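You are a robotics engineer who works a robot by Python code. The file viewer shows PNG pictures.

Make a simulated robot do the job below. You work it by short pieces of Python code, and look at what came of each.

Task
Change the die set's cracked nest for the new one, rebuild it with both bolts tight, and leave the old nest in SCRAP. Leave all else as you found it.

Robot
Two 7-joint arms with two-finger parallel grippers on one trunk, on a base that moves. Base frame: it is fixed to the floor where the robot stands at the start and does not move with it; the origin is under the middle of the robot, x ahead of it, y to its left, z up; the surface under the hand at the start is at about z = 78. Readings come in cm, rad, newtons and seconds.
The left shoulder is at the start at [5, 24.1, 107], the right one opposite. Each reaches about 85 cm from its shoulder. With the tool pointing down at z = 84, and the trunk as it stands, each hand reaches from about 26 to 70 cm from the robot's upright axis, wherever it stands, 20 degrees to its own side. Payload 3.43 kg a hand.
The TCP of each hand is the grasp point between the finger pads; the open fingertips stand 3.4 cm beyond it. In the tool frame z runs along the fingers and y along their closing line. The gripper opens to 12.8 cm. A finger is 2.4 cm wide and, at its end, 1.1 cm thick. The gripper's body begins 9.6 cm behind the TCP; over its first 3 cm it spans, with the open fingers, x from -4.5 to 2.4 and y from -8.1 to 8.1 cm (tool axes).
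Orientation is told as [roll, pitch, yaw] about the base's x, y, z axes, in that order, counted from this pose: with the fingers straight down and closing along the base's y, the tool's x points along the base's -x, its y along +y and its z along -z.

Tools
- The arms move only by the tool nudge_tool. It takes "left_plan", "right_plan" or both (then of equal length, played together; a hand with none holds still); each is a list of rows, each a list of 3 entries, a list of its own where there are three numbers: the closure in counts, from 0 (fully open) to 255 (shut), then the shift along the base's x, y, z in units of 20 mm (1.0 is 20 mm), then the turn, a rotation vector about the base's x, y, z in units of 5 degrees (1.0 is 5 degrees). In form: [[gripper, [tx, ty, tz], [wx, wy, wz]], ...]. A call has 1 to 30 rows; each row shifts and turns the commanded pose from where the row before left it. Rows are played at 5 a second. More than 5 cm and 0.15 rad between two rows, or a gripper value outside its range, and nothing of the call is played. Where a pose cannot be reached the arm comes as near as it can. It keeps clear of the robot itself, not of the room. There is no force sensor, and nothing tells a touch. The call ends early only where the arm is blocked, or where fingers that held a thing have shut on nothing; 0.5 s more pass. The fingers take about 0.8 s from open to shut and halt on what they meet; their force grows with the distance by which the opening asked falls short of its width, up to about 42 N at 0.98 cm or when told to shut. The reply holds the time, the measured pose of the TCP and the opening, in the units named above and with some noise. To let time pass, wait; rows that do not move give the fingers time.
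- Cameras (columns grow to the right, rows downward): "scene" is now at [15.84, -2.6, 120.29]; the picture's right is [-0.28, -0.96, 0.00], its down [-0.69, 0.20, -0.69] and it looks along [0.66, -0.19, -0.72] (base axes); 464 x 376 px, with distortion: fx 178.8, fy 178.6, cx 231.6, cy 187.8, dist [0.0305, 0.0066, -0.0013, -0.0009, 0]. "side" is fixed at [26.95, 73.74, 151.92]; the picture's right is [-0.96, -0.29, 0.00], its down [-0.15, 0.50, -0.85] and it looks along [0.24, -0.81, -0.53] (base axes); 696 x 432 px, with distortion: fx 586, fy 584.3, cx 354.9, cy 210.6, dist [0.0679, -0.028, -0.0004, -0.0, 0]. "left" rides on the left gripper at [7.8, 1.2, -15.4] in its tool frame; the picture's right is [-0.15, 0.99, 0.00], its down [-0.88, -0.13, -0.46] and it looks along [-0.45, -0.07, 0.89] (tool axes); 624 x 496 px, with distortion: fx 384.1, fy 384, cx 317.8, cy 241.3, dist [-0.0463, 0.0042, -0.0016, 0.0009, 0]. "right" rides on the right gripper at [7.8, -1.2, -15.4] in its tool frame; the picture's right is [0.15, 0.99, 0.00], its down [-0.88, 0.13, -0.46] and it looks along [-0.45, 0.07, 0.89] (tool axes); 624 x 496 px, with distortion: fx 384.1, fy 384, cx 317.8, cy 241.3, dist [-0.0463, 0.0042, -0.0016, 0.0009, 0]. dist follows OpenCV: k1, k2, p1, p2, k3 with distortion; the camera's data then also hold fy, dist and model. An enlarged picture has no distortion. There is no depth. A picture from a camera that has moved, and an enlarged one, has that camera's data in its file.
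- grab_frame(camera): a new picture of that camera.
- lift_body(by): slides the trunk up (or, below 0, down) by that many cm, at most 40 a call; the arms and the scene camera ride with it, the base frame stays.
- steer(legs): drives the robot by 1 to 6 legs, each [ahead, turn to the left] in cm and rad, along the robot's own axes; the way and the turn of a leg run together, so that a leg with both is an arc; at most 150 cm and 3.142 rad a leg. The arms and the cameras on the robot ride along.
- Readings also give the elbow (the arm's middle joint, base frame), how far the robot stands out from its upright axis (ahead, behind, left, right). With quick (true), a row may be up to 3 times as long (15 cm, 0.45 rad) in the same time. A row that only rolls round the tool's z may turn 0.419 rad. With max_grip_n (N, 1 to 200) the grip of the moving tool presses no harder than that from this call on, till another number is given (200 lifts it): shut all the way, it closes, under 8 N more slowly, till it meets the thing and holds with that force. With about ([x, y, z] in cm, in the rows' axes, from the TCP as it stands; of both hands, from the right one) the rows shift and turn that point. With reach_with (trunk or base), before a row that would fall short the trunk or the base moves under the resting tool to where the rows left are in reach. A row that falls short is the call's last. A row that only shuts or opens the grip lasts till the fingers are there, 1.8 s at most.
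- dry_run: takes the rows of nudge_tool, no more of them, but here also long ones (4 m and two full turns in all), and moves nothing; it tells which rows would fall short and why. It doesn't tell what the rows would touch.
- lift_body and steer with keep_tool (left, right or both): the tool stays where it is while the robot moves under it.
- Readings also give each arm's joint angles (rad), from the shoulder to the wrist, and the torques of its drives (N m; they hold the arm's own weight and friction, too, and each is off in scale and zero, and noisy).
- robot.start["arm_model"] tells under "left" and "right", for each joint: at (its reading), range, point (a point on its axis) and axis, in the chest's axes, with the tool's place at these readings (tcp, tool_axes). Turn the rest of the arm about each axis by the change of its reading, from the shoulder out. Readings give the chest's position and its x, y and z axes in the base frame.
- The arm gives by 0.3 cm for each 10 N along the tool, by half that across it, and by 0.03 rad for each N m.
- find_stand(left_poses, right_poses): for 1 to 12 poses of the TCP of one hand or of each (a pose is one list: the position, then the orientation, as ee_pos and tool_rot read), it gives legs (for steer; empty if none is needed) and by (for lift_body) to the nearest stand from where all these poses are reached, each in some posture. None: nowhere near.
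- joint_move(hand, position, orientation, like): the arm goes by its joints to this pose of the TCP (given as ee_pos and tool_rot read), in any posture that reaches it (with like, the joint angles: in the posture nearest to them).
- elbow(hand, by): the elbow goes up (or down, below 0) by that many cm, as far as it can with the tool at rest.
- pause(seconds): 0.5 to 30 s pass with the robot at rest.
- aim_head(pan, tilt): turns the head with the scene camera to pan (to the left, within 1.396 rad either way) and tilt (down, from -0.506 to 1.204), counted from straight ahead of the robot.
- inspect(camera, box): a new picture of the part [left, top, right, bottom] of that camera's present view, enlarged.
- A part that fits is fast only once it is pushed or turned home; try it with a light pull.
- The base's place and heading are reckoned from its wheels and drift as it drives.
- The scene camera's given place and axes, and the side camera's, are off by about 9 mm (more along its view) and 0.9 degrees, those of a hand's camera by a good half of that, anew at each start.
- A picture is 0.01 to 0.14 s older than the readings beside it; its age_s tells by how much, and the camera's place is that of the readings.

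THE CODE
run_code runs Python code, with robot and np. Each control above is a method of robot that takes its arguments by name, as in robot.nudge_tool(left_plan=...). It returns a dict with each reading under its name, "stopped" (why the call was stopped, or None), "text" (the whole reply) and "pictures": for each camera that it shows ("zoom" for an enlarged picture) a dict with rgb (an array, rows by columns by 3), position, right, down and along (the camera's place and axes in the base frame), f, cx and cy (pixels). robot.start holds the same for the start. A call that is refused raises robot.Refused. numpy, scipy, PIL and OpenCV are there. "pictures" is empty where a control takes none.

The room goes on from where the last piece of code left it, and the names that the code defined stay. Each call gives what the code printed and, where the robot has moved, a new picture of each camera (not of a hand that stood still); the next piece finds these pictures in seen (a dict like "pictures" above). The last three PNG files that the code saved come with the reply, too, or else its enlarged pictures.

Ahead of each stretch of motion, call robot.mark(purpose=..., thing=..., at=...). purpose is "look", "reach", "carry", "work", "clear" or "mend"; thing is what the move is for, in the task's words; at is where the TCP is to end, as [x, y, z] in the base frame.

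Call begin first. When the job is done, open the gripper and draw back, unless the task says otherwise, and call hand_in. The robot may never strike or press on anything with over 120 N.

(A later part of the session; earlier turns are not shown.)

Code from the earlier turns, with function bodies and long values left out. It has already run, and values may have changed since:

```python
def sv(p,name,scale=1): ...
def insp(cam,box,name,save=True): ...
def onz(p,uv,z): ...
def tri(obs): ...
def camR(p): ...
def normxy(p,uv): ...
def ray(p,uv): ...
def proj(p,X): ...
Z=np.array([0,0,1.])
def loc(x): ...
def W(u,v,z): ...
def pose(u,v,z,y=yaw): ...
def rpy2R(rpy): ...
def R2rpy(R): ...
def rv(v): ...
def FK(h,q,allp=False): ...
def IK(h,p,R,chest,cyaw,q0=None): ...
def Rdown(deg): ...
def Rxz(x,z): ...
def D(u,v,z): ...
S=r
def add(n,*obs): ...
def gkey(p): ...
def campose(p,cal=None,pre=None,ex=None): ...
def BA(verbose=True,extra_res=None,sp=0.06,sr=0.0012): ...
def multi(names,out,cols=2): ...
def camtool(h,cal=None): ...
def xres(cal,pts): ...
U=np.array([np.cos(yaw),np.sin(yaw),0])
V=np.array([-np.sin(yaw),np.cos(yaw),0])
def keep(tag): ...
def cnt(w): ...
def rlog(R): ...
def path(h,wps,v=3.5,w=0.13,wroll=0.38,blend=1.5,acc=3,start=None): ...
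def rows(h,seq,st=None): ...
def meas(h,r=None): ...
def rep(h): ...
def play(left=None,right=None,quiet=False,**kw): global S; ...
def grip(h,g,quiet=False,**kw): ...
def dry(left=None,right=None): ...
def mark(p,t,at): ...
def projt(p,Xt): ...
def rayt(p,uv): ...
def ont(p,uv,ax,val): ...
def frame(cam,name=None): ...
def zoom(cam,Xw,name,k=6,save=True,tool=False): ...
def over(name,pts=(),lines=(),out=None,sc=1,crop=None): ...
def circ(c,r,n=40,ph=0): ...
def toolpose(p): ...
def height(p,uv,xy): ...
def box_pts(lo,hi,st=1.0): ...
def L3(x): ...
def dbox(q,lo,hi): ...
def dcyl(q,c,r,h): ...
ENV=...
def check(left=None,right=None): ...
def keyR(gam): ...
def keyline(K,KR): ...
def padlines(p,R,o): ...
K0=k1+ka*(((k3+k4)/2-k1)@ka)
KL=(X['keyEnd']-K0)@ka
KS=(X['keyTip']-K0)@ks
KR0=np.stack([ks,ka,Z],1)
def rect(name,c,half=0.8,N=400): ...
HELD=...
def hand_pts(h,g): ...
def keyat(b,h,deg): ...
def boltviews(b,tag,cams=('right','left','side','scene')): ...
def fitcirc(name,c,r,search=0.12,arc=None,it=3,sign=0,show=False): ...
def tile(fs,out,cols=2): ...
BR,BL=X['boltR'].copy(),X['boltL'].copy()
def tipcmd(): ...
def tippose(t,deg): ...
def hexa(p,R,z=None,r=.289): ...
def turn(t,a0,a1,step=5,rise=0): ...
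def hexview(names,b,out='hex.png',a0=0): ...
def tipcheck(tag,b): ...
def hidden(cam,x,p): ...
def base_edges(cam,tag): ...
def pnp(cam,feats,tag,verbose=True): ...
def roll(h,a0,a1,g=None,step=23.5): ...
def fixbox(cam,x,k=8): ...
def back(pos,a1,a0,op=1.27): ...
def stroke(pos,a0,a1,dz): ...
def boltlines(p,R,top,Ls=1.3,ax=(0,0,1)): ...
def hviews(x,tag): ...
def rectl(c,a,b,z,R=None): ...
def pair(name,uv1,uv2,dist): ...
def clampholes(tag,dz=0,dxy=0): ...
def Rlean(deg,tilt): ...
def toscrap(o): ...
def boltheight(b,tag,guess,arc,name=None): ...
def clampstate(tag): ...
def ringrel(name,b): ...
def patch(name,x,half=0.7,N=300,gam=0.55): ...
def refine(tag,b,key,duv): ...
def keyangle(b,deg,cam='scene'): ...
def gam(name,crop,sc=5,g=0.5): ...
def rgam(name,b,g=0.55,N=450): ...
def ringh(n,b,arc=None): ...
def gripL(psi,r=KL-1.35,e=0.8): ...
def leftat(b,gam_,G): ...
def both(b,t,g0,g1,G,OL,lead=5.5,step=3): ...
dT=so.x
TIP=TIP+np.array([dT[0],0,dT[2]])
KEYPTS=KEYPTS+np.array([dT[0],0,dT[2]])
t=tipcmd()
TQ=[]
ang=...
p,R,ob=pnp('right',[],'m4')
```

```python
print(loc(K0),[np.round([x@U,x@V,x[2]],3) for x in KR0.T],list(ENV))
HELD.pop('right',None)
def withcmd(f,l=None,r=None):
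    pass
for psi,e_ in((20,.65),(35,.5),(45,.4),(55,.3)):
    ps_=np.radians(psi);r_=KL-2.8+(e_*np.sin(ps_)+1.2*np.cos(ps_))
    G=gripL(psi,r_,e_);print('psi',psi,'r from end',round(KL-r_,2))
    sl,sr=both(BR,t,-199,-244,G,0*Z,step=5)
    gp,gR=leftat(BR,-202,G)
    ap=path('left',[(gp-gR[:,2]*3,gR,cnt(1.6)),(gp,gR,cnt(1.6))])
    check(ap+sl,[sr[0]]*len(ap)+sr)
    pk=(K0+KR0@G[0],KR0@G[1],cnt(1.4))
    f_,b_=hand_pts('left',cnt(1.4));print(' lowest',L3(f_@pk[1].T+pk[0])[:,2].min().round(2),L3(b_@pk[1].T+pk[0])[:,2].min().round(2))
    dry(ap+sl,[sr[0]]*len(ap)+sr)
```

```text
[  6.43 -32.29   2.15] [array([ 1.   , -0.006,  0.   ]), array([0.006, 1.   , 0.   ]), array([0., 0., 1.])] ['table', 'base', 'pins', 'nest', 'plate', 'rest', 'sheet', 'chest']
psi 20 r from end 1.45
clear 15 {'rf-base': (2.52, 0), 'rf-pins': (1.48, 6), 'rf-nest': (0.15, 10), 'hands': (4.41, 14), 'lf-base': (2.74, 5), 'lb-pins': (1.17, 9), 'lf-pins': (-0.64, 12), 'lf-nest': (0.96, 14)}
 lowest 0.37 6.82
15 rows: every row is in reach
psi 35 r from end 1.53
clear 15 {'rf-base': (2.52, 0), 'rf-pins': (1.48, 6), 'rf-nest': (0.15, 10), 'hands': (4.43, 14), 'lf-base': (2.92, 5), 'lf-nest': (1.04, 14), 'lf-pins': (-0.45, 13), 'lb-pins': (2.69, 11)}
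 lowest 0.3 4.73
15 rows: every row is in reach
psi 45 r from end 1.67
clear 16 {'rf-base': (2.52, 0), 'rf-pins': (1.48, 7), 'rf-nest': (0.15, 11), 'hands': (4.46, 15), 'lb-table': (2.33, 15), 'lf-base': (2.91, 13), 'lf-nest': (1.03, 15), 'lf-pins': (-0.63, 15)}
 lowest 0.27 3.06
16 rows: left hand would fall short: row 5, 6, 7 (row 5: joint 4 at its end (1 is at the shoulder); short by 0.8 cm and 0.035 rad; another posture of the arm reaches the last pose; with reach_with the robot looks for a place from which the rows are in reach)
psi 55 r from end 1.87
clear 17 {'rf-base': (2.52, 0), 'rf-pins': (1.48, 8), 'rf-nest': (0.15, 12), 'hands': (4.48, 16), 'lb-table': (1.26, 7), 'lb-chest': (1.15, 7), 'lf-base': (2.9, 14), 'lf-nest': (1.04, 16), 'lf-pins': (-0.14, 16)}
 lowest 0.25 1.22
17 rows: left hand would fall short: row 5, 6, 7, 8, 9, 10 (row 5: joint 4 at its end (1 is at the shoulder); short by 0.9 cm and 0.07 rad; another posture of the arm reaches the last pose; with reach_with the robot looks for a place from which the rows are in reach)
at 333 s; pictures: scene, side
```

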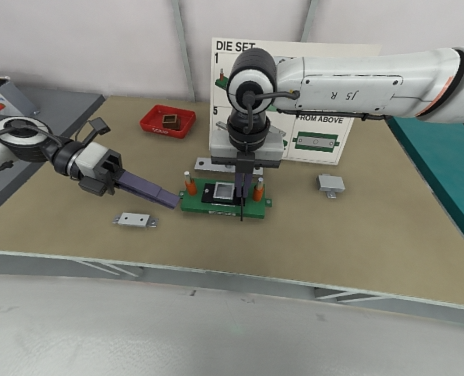

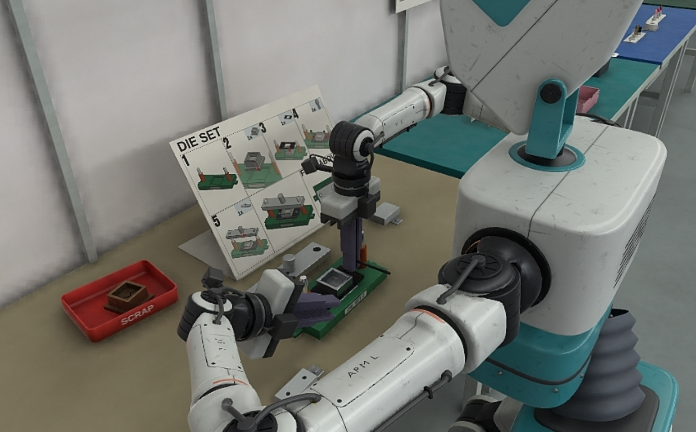

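```python
def gripA(el,r=KL-1.6,e=0.5):
    el=np.radians(el);tk=np.array([np.sin(el),-np.cos(el),0]);xk=-np.array([np.cos(el),np.sin(el),0])
    return np.array([0,r,0])-tk*(3.4-e),Rxz(xk,tk)
for el in (35,42,50):
    G=gripA(el);print('el',el)
    sl,sr=both(BR,t,-199,-247,G,0*Z,step=5)
    gp,gR=leftat(BR,-202,G)
    ap=path('left',[(gp-gR[:,2]*4,gR,cnt(1.6)),(gp,gR,cnt(1.6))])
    check(ap+sl,[sr[0]]*len(ap)+sr)
    dry(ap+sl,[sr[0]]*len(ap)+sr)
    for g_ in(-202,-244):print(IK('left',*leftat(BR,g_,G),np.array(S['chest position']),-0.317,S['left_joint angles']))
```

```text
el 35
clear 23 {'rf-base': (2.52, 0), 'rf-pins': (1.48, 13), 'rf-nest': (0.15, 18), 'hands': (4.51, 22), 'lb-chest': (-7.76, 11), 'lf-nest': (0.83, 22), 'lf-pins': (2.45, 22)}
23 rows: left hand would fall short: row 5, 6, 7, 8, 9, 10, 11, 12, 13, 14, 15, 16, 17, 18, 19, 20, 21 (row 5: joint 4 at its end (1 is at the shoulder); short by 0.5 cm and 0.052 rad; another posture of the arm reaches the last pose; with reach_with the robot looks for a place from which the rows are in reach)
(array([ 2.28, -0.37, -2.17,  2.51, -2.25,  1.44,  2.77]), 5.32)
(array([ 1.31,  1.34, -1.62,  2.47, -1.9 ,  0.47,  0.06]), 0.0)
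el 42
clear 22 {'rf-base': (2.52, 0), 'rf-pins': (1.48, 12), 'rf-nest': (0.15, 17), 'hands': (4.43, 21), 'lb-chest': (-7.77, 10), 'lf-nest': (0.92, 21), 'lf-pins': (2.61, 21)}
22 rows: left hand would fall short: row 5, 6, 7, 8, 9, 10, 11, 12, 13, 14, 15, 16, 17, 18, 19, 20 (row 5: joint 4 at its end (1 is at the shoulder); short by 0.8 cm and 0.07 rad; another posture of the arm reaches the last pose; with reach_with the robot looks for a place from which the rows are in reach)
(array([ 1.45,  0.24, -1.67,  2.51, -2.44,  1.92,  1.81]), 4.6)
(array([ 1.41,  1.26, -1.6 ,  2.47, -1.86,  0.66,  0.15]), 0.0)
el 50
clear 22 {'rf-base': (2.52, 0), 'rf-pins': (1.48, 12), 'rf-nest': (0.15, 17), 'hands': (4.24, 21), 'lb-chest': (-5.87, 9), 'lf-nest': (1.06, 21), 'lf-pins': (2.61, 21)}
22 rows: left hand would fall short: row 6, 7, 8, 9, 10, 11, 12, 13, 14, 15, 16, 17, 18, 19 (row 6: joint 4 at its end (1 is at the shoulder); short by 1.7 cm and 0.14 rad; another posture of the arm reaches the last pose; with reach_with the robot looks for a place from which the rows are in reach)
(array([ 1.44,  0.36, -1.52,  2.51, -2.24,  1.82,  1.67]), 3.0)
(array([ 1.52,  1.15, -1.61,  2.44, -1.79,  0.85,  0.23]), 0.0)
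at 333 s; pictures: scene, side
```

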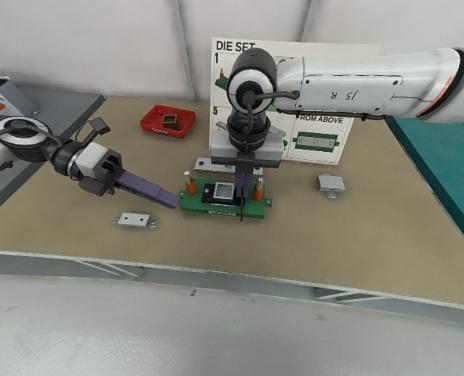

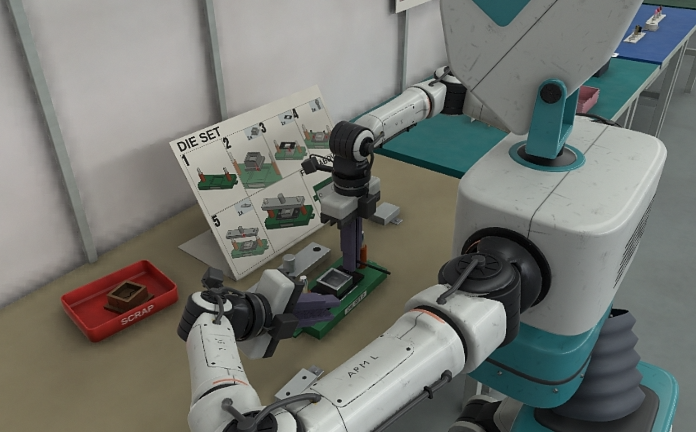

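```python
def gripG(th_,psi,r=KL-1.5,e=0.7):
    a_=np.radians(th_);d_=np.array([np.sin(a_),0,-np.cos(a_)]);ps=np.radians(psi);y_=np.array([0,1.,0])
    tk=np.cos(ps)*d_-np.sin(ps)*y_;xk=-(np.cos(ps)*y_+np.sin(ps)*d_)
    return y_*r-tk*(3.4-e),Rxz(xk,tk)
for th_,psi in ((55,25),(60,25),(60,35),(70,30),(70,40),(78,32)):
    G=gripG(th_,psi);print('th psi',th_,psi)
    sl,sr=both(BR,t,-200,-247,G,0*Z,step=5)
    gp,gR=leftat(BR,-203,G)
    ap=path('left',[(gp-gR[:,2]*4,gR,cnt(1.6)),(gp,gR,cnt(1.6))])
    check(ap+sl,[sr[0]]*len(ap)+sr)
    dry(ap+sl,[sr[0]]*len(ap)+sr)
    for g_ in(-203,-244):print(IK('left',*leftat(BR,g_,G),np.array(S['chest position']),-0.317,S['left_joint angles']))
```

```text
th psi 55 25
clear 17 {'rf-base': (2.52, 0), 'rf-pins': (1.49, 7), 'rf-nest': (0.15, 11), 'hands': (1.3, 6), 'lf-nest': (0.77, 16), 'lf-base': (2.86, 13), 'lf-pins': (0.24, 16)}
17 rows: every row is in reach
(array([ 1.48,  1.07, -1.61,  2.48, -1.78,  0.81,  1.18]), 0.0)
(array([ 1.61,  0.91, -1.72,  1.87, -0.88,  1.14, -0.22]), 0.0)
th psi 60 25
clear 17 {'rf-base': (2.52, 0), 'rf-pins': (1.49, 7), 'rf-nest': (0.15, 11), 'hands': (1.27, 6), 'lf-nest': (0.8, 16), 'lf-base': (2.89, 13), 'lf-pins': (0.45, 16)}
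17 rows: every row is in reach
(array([ 1.53,  1.01, -1.6 ,  2.49, -1.84,  0.91,  1.27]), 0.0)
(array([ 1.64,  0.92, -1.71,  1.94, -0.97,  1.11, -0.16]), 0.0)
th psi 60 35
clear 18 {'rf-base': (2.52, 0), 'rf-pins': (1.49, 8), 'rf-nest': (0.15, 12), 'hands': (3.7, 17), 'lb-chest': (2.69, 6), 'lf-nest': (0.73, 17), 'lf-base': (2.79, 17), 'lf-pins': (0.27, 17)}
18 rows: left hand would fall short: row 5, 6, 7, 8, 9, 10 (row 5: joint 4 at its end (1 is at the shoulder); short by 1.5 cm and 0.087 rad; another posture of the arm reaches the last pose; with reach_with the robot looks for a place from which the rows are in reach)
(array([ 0.62,  0.81, -0.72,  2.51, -2.05,  1.34,  1.05]), 2.35)
(array([ 1.58,  1.06, -1.7 ,  2.04, -0.98,  0.94, -0.22]), 0.0)
th psi 70 30
clear 19 {'rf-base': (2.52, 0), 'rf-pins': (1.49, 9), 'rf-nest': (0.15, 13), 'hands': (1.36, 18), 'lb-chest': (2.19, 6), 'lf-nest': (0.88, 18), 'lf-base': (2.92, 14), 'lf-pins': (1.08, 18)}
19 rows: left hand would fall short: row 6, 7, 8, 9, 10, 11 (row 6: joint 4 at its end (1 is at the shoulder); short by 1.9 cm and 0.122 rad; another posture of the arm reaches the last pose; with reach_with the robot looks for a place from which the rows are in reach)
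(array([ 1.09,  0.77, -1.11,  2.51, -2.03,  1.43,  1.28]), 1.42)
(array([ 1.65,  1.01, -1.7 ,  2.12, -1.19,  0.98, -0.04]), 0.0)
th psi 70 40
clear 20 {'rf-base': (2.52, 0), 'rf-pins': (1.49, 10), 'rf-nest': (0.15, 14), 'hands': (4.33, 19), 'lb-chest': (-1.38, 9), 'lf-nest': (0.7, 19), 'lf-base': (2.83, 19), 'lf-pins': (1.09, 19)}
20 rows: left hand would fall short: row 5, 6, 7, 8, 9, 10, 11, 12, 13, 14 (row 5: joint 4 at its end (1 is at the shoulder); short by 0.6 cm and 0.052 rad; another posture of the arm reaches the last pose; with reach_with the robot looks for a place from which the rows are in reach)
(array([ 0.66,  0.56, -0.76,  2.51, -2.26,  1.68,  1.06]), 4.16)
(array([ 1.56,  1.14, -1.69,  2.21, -1.22,  0.8 , -0.12]), 0.0)
th psi 78 32
clear 20 {'rf-base': (2.52, 0), 'rf-pins': (1.49, 10), 'rf-nest': (0.15, 14), 'hands': (1.86, 19), 'lb-chest': (-0.24, 7), 'lf-nest': (1.0, 19), 'lf-base': (3.0, 19), 'lf-pins': (1.75, 19)}
20 rows: left hand would fall short: row 6, 7, 8, 9, 10, 11, 12, 13, 14 (row 6: joint 4 at its end (1 is at the shoulder); short by 1.7 cm and 0.122 rad; another posture of the arm reaches the last pose; with reach_with the robot looks for a place from which the rows are in reach)
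(array([ 1.17,  0.62, -1.19,  2.51, -2.1 ,  1.62,  1.37]), 1.9)
(array([ 1.65,  1.04, -1.67,  2.24, -1.4 ,  0.94,  0.08]), 0.0)
at 333 s; pictures: scene, side
```

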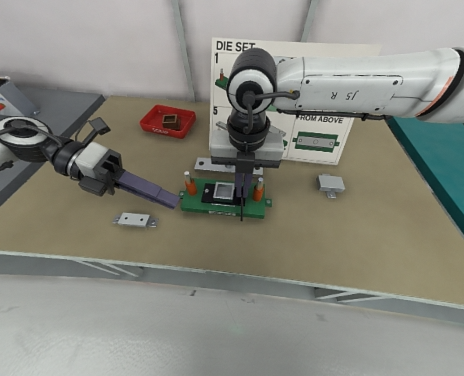

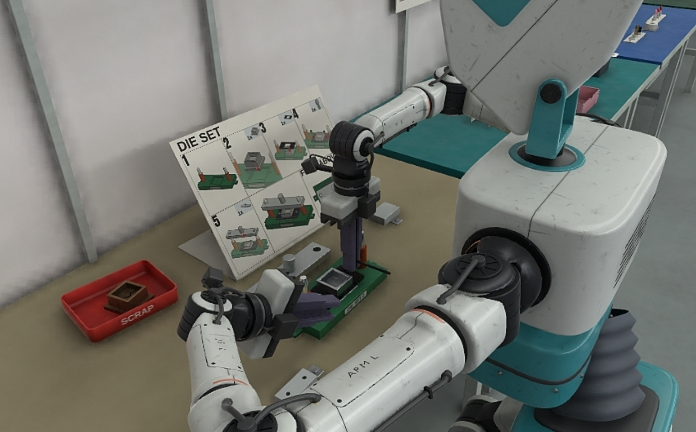

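```python
def forkat(b,g,th_,psi,off=0.5,e=0.85):
    G_=gripG(th_,psi,KL-1.55,e);a_=np.radians(th_)
    return leftat(b,g,(G_[0]+np.array([np.cos(a_),0,np.sin(a_)])*off,G_[1]))
for th_,p0_,p1_ in ((60,29,52),(60,31,55),(65,30,52),(65,32,50)):
    print(th_,p0_,p1_)
    gs=np.linspace(-207,-247,9)
    sl=[forkat(BR,g_,th_,np.interp(-g_,[207,247],[p0_,p1_]))+(cnt(1.6),) for g_ in gs];sr=[tippose(t,g_-5.5)+(255,) for g_ in gs]
    gp,gR=forkat(BR,-207,th_,p0_,0)
    ap=path('left',[(gp-gR[:,2]*3,gR,cnt(1.6)),(gp,gR,cnt(1.6))])
    check(ap+sl,[sr[0]]*len(ap)+sr)
    dry(ap+sl,[sr[0]]*len(ap)+sr)
    for s_ in sl[::4]:print(IK('left',*s_[:2],np.array(S['chest position']),-0.317,S['left_joint angles']))
```

```text
60 29 52
clear 16 {'rf-base': (2.52, 0), 'rf-pins': (1.51, 0), 'rf-nest': (0.15, 11), 'hands': (1.75, 7), 'lf-base': (1.96, 15), 'lf-nest': (0.04, 14), 'lf-pins': (-0.42, 15)}
16 rows: every row is in reach
(array([ 1.47,  1.08, -1.6 ,  2.5 , -1.88,  0.85,  1.16]), 0.0)
(array([ 1.47,  1.23, -1.68,  2.37, -1.48,  0.63,  0.37]), 0.0)
(array([ 1.44,  1.21, -1.72,  2.1 , -0.83,  0.68, -0.54]), 0.0)
60 31 55
clear 16 {'rf-base': (2.52, 0), 'rf-pins': (1.51, 0), 'rf-nest': (0.15, 11), 'hands': (2.32, 7), 'lf-base': (1.96, 15), 'lf-nest': (0.0, 14), 'lf-pins': (-0.54, 15)}
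16 rows: left hand would fall short: row 5, 6, 7 (row 5: joint 4 at its end (1 is at the shoulder); short by 0.4 cm and 0.017 rad; another posture of the arm reaches the last pose; with reach_with the robot looks for a place from which the rows are in reach)
(array([ 1.29,  1.08, -1.42,  2.51, -1.92,  0.91,  1.15]), 0.29)
(array([ 1.44,  1.26, -1.68,  2.39, -1.53,  0.58,  0.39]), 0.0)
(array([ 1.41,  1.23, -1.72,  2.11, -0.78,  0.63, -0.61]), 0.0)
65 30 52
clear 17 {'rf-base': (2.52, 0), 'rf-pins': (1.51, 0), 'rf-nest': (0.15, 12), 'hands': (1.61, 7), 'lf-base': (2.08, 16), 'lf-nest': (0.13, 14), 'lf-pins': (-0.26, 16)}
17 rows: left hand would fall short: row 6, 7, 8, 9 (row 6: joint 4 at its end (1 is at the shoulder); short by 1.0 cm and 0.052 rad; another posture of the arm reaches the last pose; with reach_with the robot looks for a place from which the rows are in reach)
(array([ 1.28,  1.  , -1.36,  2.51, -1.94,  1.06,  1.18]), 0.46)
(array([ 1.45,  1.22, -1.65,  2.42, -1.65,  0.67,  0.5 ]), 0.0)
(array([ 1.45,  1.23, -1.72,  2.15, -0.93,  0.64, -0.5 ]), 0.0)
65 32 50
clear 17 {'rf-base': (2.52, 0), 'rf-pins': (1.51, 0), 'rf-nest': (0.15, 12), 'hands': (2.26, 7), 'lf-base': (2.09, 16), 'lf-nest': (0.13, 14), 'lf-pins': (-0.27, 16)}
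17 rows: left hand would fall short: row 6, 7, 8, 9, 10 (row 6: joint 4 at its end (1 is at the shoulder); short by 1.8 cm and 0.105 rad; another posture of the arm reaches the last pose; with reach_with the robot looks for a place from which the rows are in reach)
(array([ 1.01,  0.96, -1.09,  2.51, -1.98,  1.18,  1.11]), 0.99)
(array([ 1.45,  1.22, -1.65,  2.42, -1.65,  0.67,  0.5 ]), 0.0)
(array([ 1.47,  1.21, -1.72,  2.14, -0.96,  0.68, -0.46]), 0.0)
at 333 s; pictures: scene, side
```

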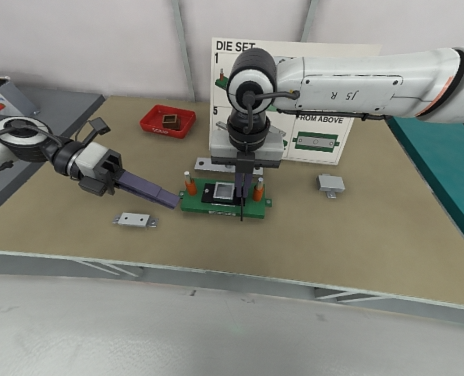

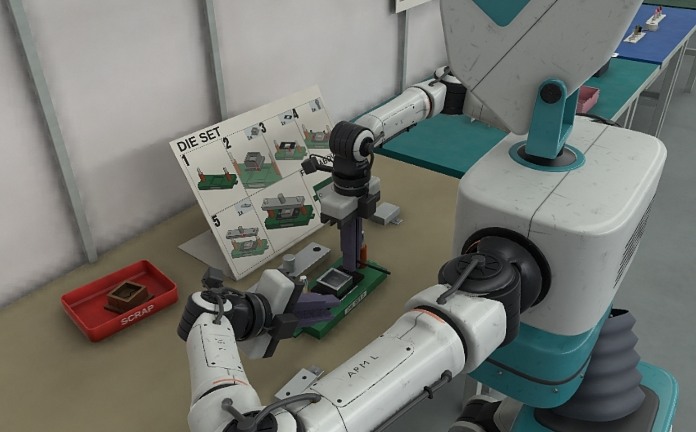

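```python
def pushat(b,g,az,el,gap=0.0,e=1.0,r=KL-1.6):
    z_=-D(np.cos(np.radians(el))*np.cos(np.radians(az)),np.cos(np.radians(el))*np.sin(np.radians(az)),np.sin(np.radians(el)))
    KR=keyR(g);a=KR[:,1];n=np.cross(a,z_);n/=np.linalg.norm(n);n*=np.sign(n@KR[:,2])
    x_=-(a-(a@z_)*z_);x_/=np.linalg.norm(x_)
    return b+Z*(KS-.33)+a*r-n*(1.4+gap)-z_*(3.4-e),Rxz(x_,z_)
for az0,el0,az1,el1 in ((106,44,104,48),(104,44,100,48),(108,42,100,46),(106,40,98,48)):
    print(az0,el0,az1,el1)
    fs=np.linspace(0,1,9)
    sl=[pushat(BR,-208-39*f_,az0+(az1-az0)*f_,el0+(el1-el0)*f_)+(255,) for f_ in fs];sr=[tippose(t,-208-39*f_-5.5)+(255,) for f_ in fs]
    gp,gR=pushat(BR,-208,az0,el0,0.6);print(' normal z',sl[0][1][2,1].round(2),sl[-1][1][2,1].round(2))
    ap=path('left',[(gp-gR[:,2]*3,gR,255),(gp,gR,255)])
    check(ap+sl,[sr[0]]*len(ap)+sr)
    dry(ap+sl,[sr[0]]*len(ap)+sr)
    for s_ in sl[::4]:print(IK('left',*s_[:2],np.array(S['chest position']),-0.317,S['left_joint angles']))
```

```text
106 44 104 48
 normal z 0.6 0.14
clear 15 {'rf-base': (2.52, 0), 'rf-pins': (1.53, 6), 'rf-nest': (0.15, 10), 'hands': (1.98, 6), 'lf-nest': (1.14, 14), 'lf-base': (2.94, 14)}
15 rows: every row is in reach
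(array([ 1.44,  1.1 , -1.59,  2.49, -1.81,  0.74,  1.11]), 0.0)
(array([ 1.5 ,  1.15, -1.63,  2.44, -1.66,  0.75,  0.59]), 0.0)
(array([ 1.54,  1.16, -1.65,  2.36, -1.53,  0.78,  0.02]), 0.0)
104 44 100 48
 normal z 0.61 0.2
clear 15 {'rf-base': (2.52, 0), 'rf-pins': (1.53, 6), 'rf-nest': (0.15, 10), 'hands': (1.71, 5), 'lf-nest': (1.24, 14), 'lf-base': (2.98, 14)}
15 rows: every row is in reach
(array([ 1.46,  1.1 , -1.6 ,  2.47, -1.74,  0.72,  1.06]), 0.0)
(array([ 1.52,  1.15, -1.64,  2.4 , -1.56,  0.74,  0.53]), 0.0)
(array([ 1.56,  1.15, -1.67,  2.31, -1.43,  0.79, -0.03]), 0.0)
108 42 100 46
 normal z 0.61 0.21
clear 15 {'rf-base': (2.52, 0), 'rf-pins': (1.53, 6), 'rf-nest': (0.15, 10), 'hands': (2.68, 5), 'lf-nest': (1.24, 14), 'lf-base': (2.98, 14)}
15 rows: left hand would fall short: row 5 (row 5: joint 4 at its end (1 is at the shoulder); short by 0.9 cm and 0.017 rad; another posture of the arm reaches the last pose; with reach_with the robot looks for a place from which the rows are in reach)
(array([ 1.37,  1.13, -1.55,  2.51, -1.89,  0.71,  1.15]), 0.04)
(array([ 1.48,  1.18, -1.64,  2.43, -1.62,  0.7 ,  0.55]), 0.0)
(array([ 1.54,  1.17, -1.67,  2.31, -1.41,  0.75, -0.07]), 0.0)
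106 40 98 48
 normal z 0.65 0.23
clear 15 {'rf-base': (2.52, 0), 'rf-pins': (1.53, 6), 'rf-nest': (0.15, 10), 'hands': (2.75, 6), 'lf-nest': (1.29, 14)}
15 rows: every row is in reach
(array([ 1.38,  1.16, -1.59,  2.5 , -1.82,  0.65,  1.09]), 0.0)
(array([ 1.5 ,  1.17, -1.65,  2.41, -1.55,  0.7 ,  0.51]), 0.0)
(array([ 1.57,  1.14, -1.67,  2.29, -1.38,  0.8 , -0.05]), 0.0)
at 333 s; pictures: scene, side
```

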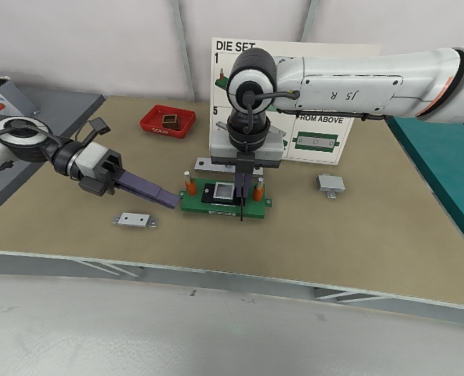

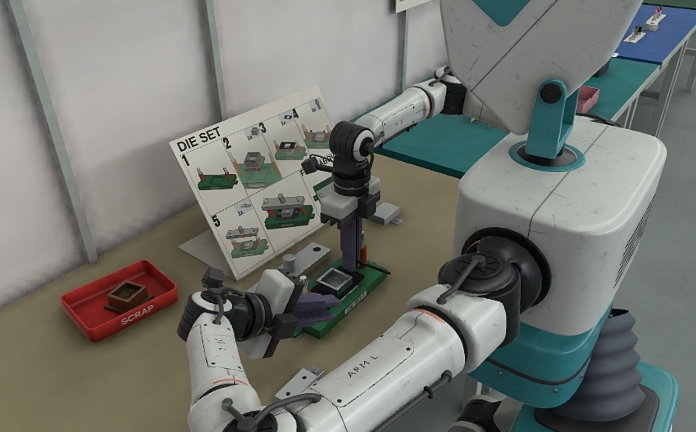

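```python
gp,gR=pushat(BR,-208.5,105,41,0.5)
sl=path('left',[(gp-gR[:,2]*3.2,gR,255)]);sr=turn(t,ang,-215,5.9)
HELD['right']=KEYPTS;check(sl,sr);HELD.pop('right');dry(sl,sr)
mark('work','right bolt',sr[-1][0])
play(sl,sr);ang=-215
tq=S['right_joint torques'][6]+0.02;ka_=keyangle(BR,ang);TQ.append((ang,ka_,tq));print(TQ)
def keyviews(b,ga,cams=('left','side','scene')):
    K=b+Z*(KS-.33);KR=keyR(ga)
    for c_ in cams:
        zoom(c_,K+KR@[0,5,0],c_+'k',{'left':2,'side':5,'scene':5}[c_],False)
        over(c_+'k',[],[proj(c_+'k',keyline(K,KR))],out='_'+c_,sc=1.4 if c_=='scene' else 1)
    zoom('right',b,'rk',5,False);over('rk',out='_right')
    fs=['_'+c_ for c_ in cams+('right',)];tile(fs,'kv.png');import os;[os.remove(f_+'.png') for f_ in fs]
keyviews(BR,-208.5)
```

```text
clear 6 {'rf-base': (1.02, 0), 'rf-pins': (1.44, 3), 'rf-nest': (0.24, 5), 'hands': (1.35, 4)}
6 rows: every row is in reach
left t 334.6 loc [-8.26  1.96 11.38] err [0.12 0.27 0.01] rot [-0.07  0.08 -0.52] open 0.03 q [1.703, 1.251, -1.801, 2.512, -1.541, 0.623, 0.901] tau [5.29, -0.41, 7.41, 0.25, 0.1, -0.81, -0.06]
right t 334.6 loc [-0.45 -4.41  7.89] err [-0.12 -0.16 -0.08] rot [ 0.28 -0.19  1.63] open 0.47 q [1.705, 0.201, -1.632, 1.705, -1.447, 1.515, 2.086] tau [12.14, -0.23, 7.53, -0.6, 0.34, -0.95, 0.82]
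[(-155, np.float64(-153.6), 0.18), (-180, np.float64(-176.9), 0.49), (-215, np.float64(-207.9), 0.84)]
at 335 s; pictures: scene, right, left, side, kv.png
```

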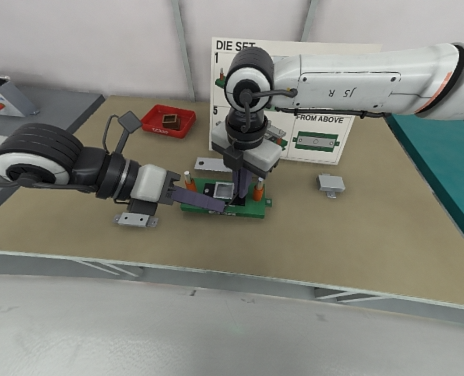

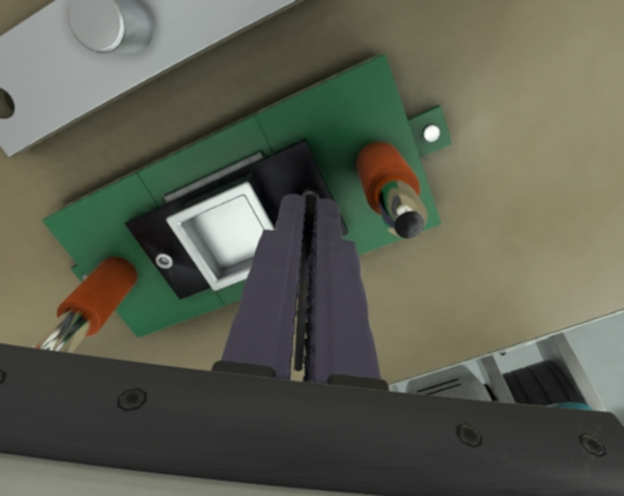

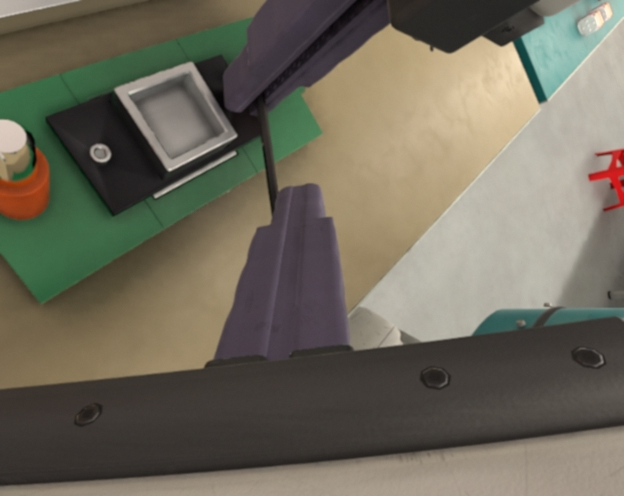

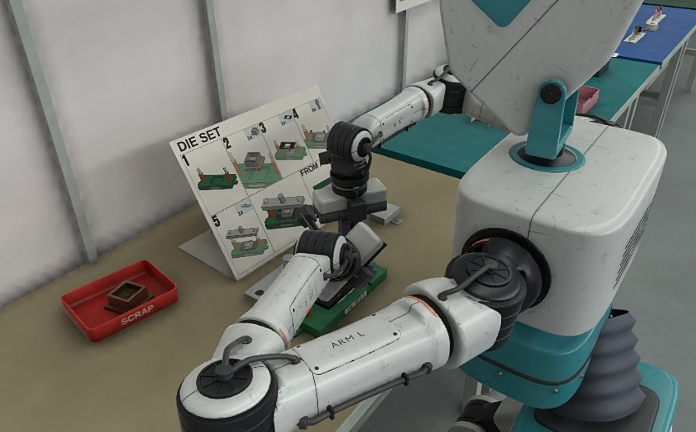

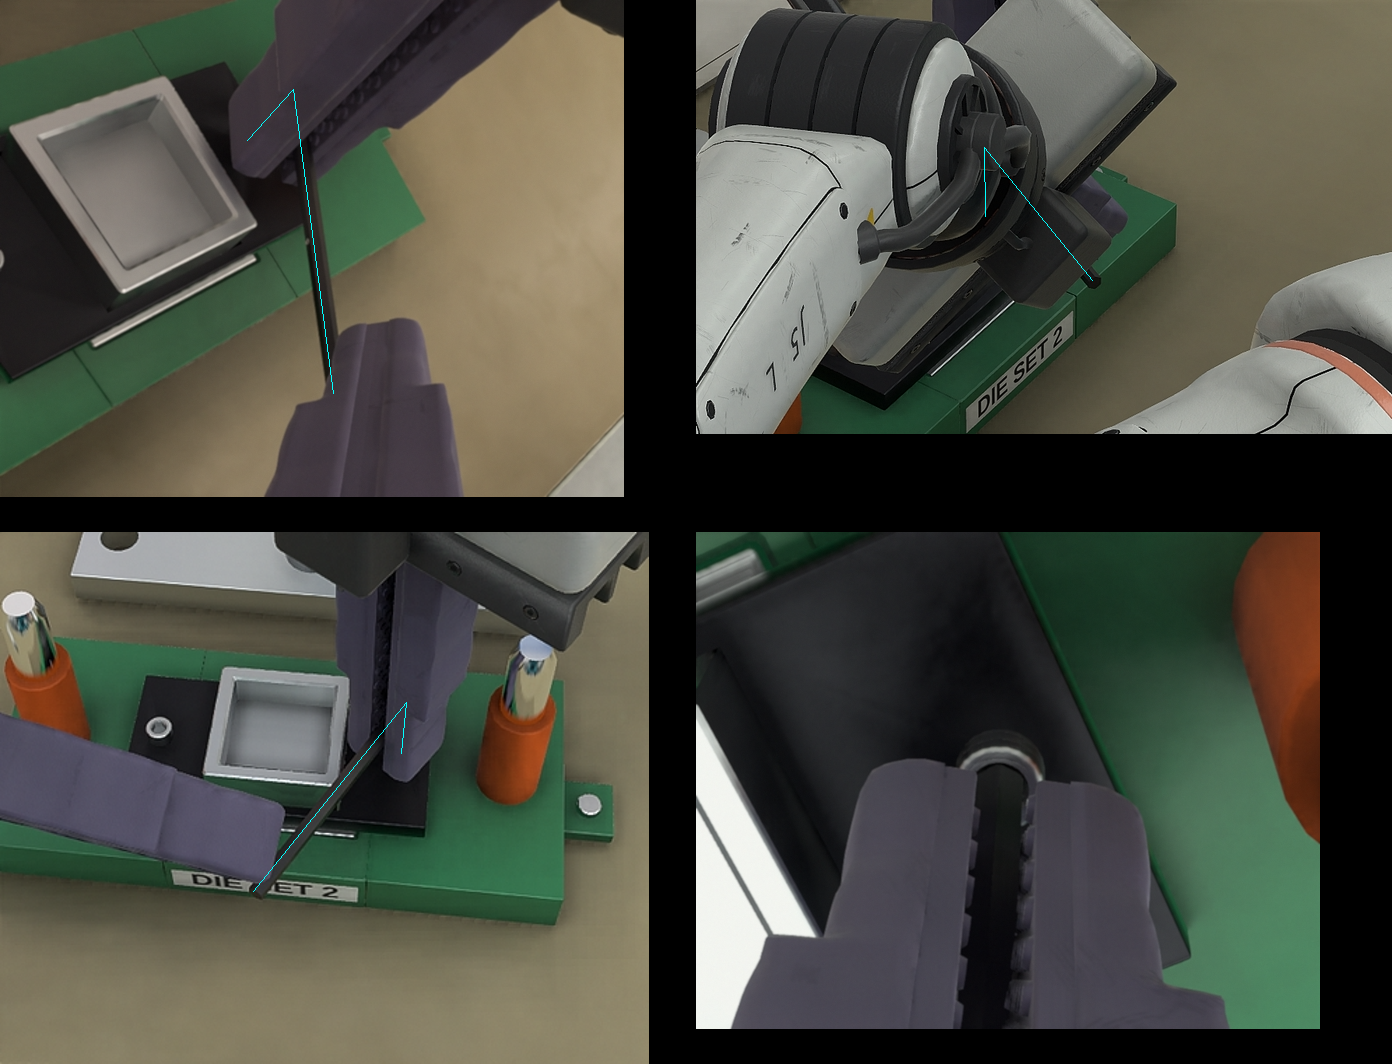

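```python
OL=D(-0.1,-0.15,-0.05)
def pz(g_,gap=0):
    f_=(-208-g_)/37;a_,b_=pushat(BR,g_,105-3*f_,41+7*f_,gap,e=1.15);return (a_+OL,b_,255)
g0=pz(-208,0.5)
mark('reach','hex key',g0[0])
sl=path('left',[g0+(1.6,)],blend=1)+[pz(-208,0.05)]
gs=np.linspace(-208,-228,7)[1:]
sr=[tippose(t,-215)+(255,)]*len(sl)+[tippose(t,g_-6)+(255,) for g_ in gs];n0=len(sl);sl+=[pz(g_) for g_ in gs]
check(sl,sr);dry(sl,sr)
play(sl[:n0])
mark('work','right bolt',sr[-1][0])
play(sl[n0:],sr[n0:]);ang=-234
keyviews(BR,-228)
```

```text
clear 11 {'rf-base': (2.52, 0), 'rf-pins': (1.55, 4), 'rf-nest': (0.15, 9), 'hands': (2.32, 4), 'lf-nest': (2.67, 10)}
11 rows: every row is in reach
left t 335.8 loc [-7.62 -0.48  8.89] err [0.07 0.17 0.05] rot [ 0.    0.45 -0.28] open 0.03 q [1.627, 1.122, -1.829, 2.473, -1.765, 0.571, 1.089] tau [6.15, -0.16, 7.41, 0.96, 0.03, -0.8, -0.05]
left t 337.5 loc [-6.35  1.58  8.75] err [0.07 0.11 0.13] rot [ 0.1   0.39 -0.24] open 0.03 q [1.705, 1.141, -1.859, 2.412, -1.553, 0.637, 0.524] tau [6.43, -0.33, 6.96, -0.08, -0.09, -0.09, -0.07]
right t 337.5 loc [-0.23 -4.36  7.82] err [-0.05 -0.26 -0.15] rot [ 0.23 -0.4   1.61] open 0.58 q [1.728, 0.195, -1.66, 1.7, -1.429, 1.491, 2.414] tau [13.07, 0.46, 6.91, -1.55, -0.02, -0.48, 0.87]
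at 337 s; pictures: scene, right, left, side, kv.png
```

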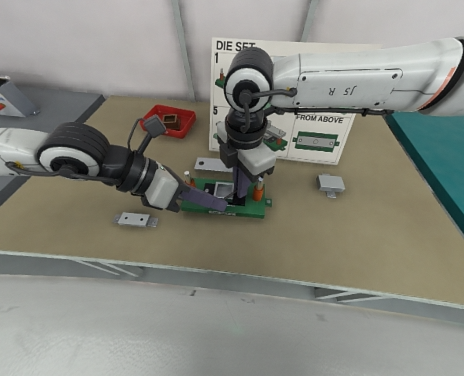

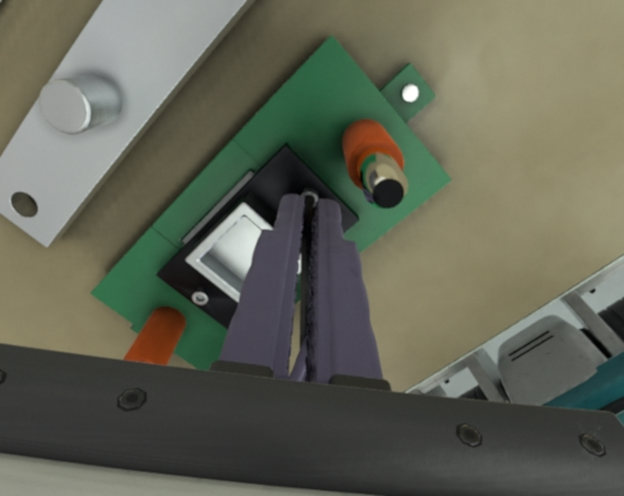

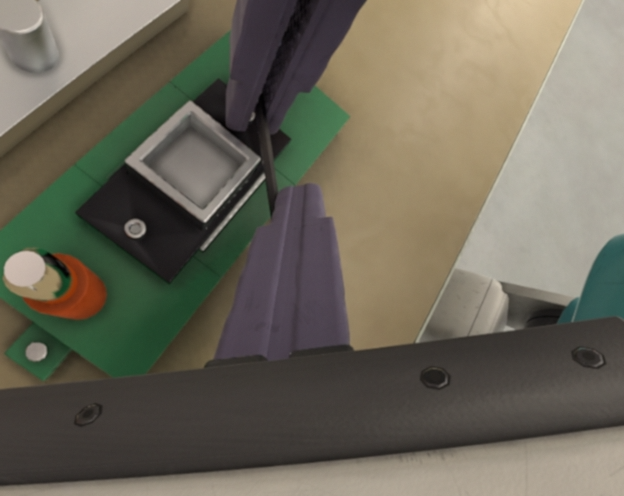

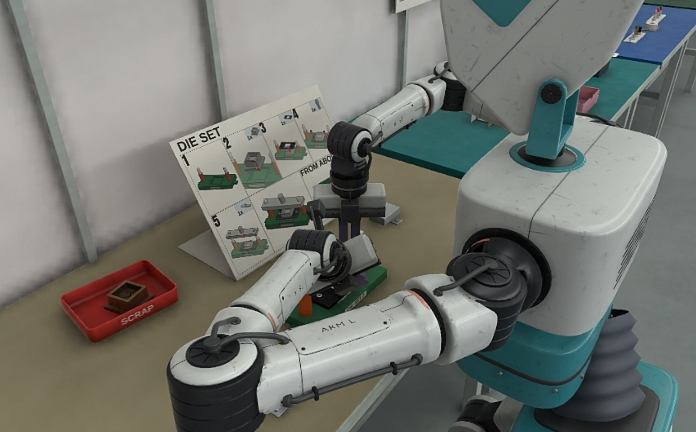

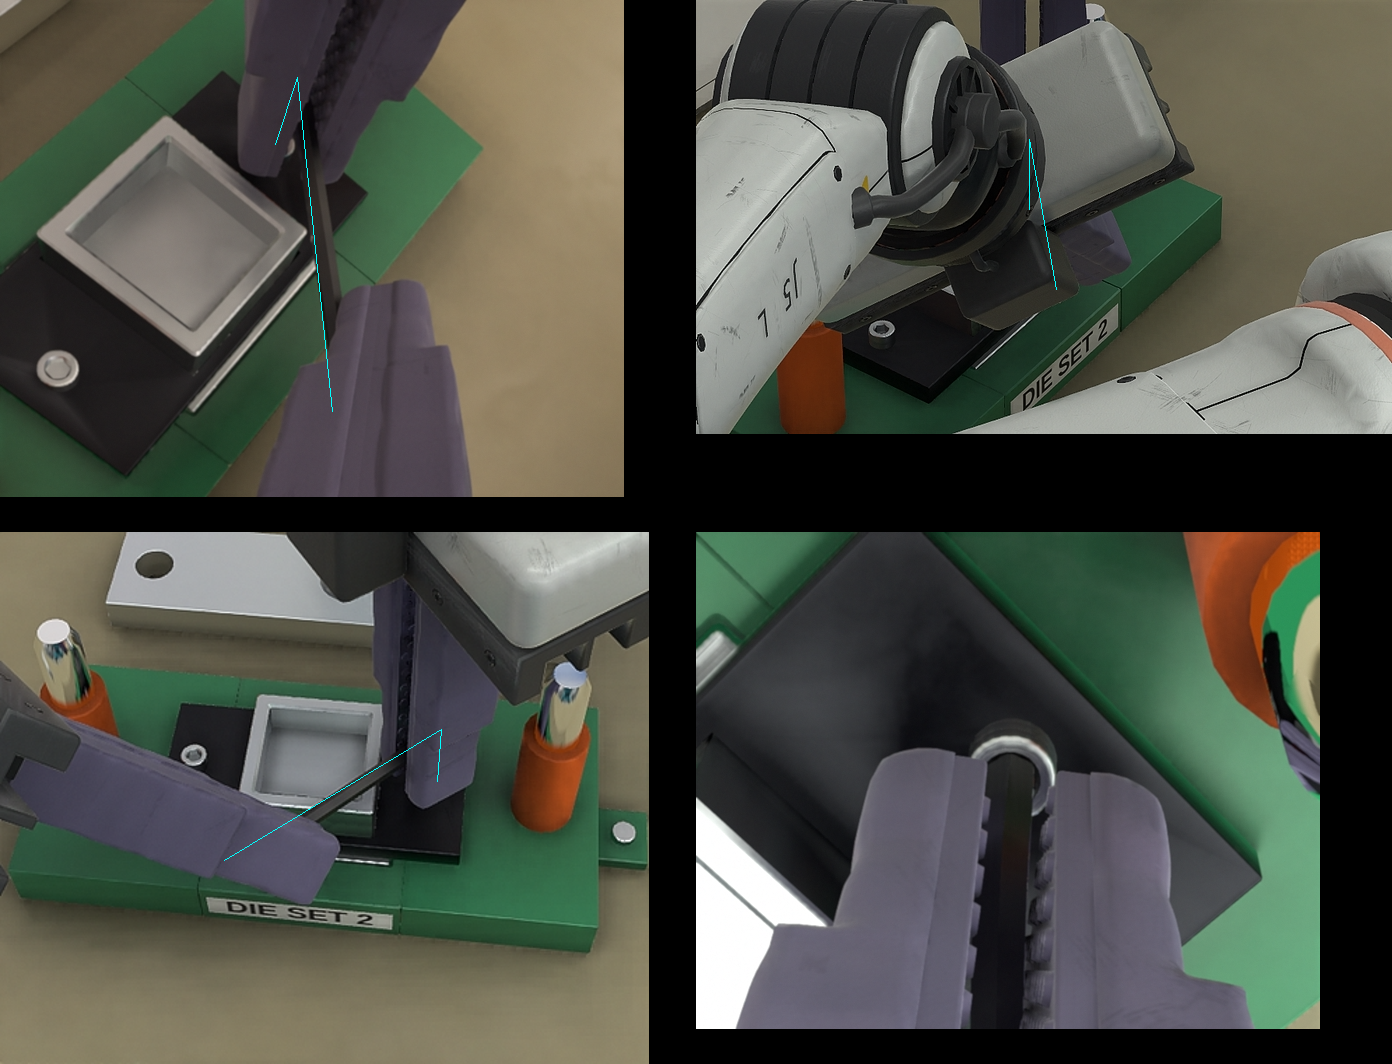

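```python
gs=np.linspace(-228,-248,7)[1:]
sl=[pz(g_) for g_ in gs];sr=[tippose(t,g_-l_)+(255,) for g_,l_ in zip(gs,[4.5,3.5,3,2.5,2.5,2.5])]
check(sl,sr);dry(sl,sr)
mark('work','right bolt',sr[-1][0])
play(sl,sr);ang=-250.5
pnp('left',[('boltL',.48,1)],'m6')
keyviews(BR,-245)
```

```text
clear 6 {'lf-nest': (1.06, 5), 'rf-base': (2.52, 0), 'rf-pins': (1.86, 0), 'rf-nest': (0.15, 0), 'hands': (3.89, 5), 'lf-base': (2.79, 5)}
6 rows: every row is in reach
left t 339.2 loc [-4.57  3.23  8.74] err [-0.1   0.15  0.41] rot [ 0.09  0.51 -0.15] open 0.03 q [1.703, 1.129, -1.815, 2.325, -1.426, 0.737, -0.038] tau [6.0, 0.93, 6.55, -1.7, -0.76, -0.09, -0.08]
right t 339.2 loc [-0.23 -4.23  7.97] err [-0.21 -0.21 -0.  ] rot [ 0.05 -0.47  1.72] open 0.53 q [1.738, 0.185, -1.672, 1.689, -1.422, 1.484, 2.697] tau [12.14, -0.11, 7.48, -1.19, 0.73, -0.42, 0.72]
pnp left [-4.67  3.2   8.61] vs cmd [-0.205  0.115  0.28 ] [-0.11  0.39 -0.13] {'boltL': 0.9} edges 13 0.8
at 339 s; pictures: scene, right, left, side, kv.png
```

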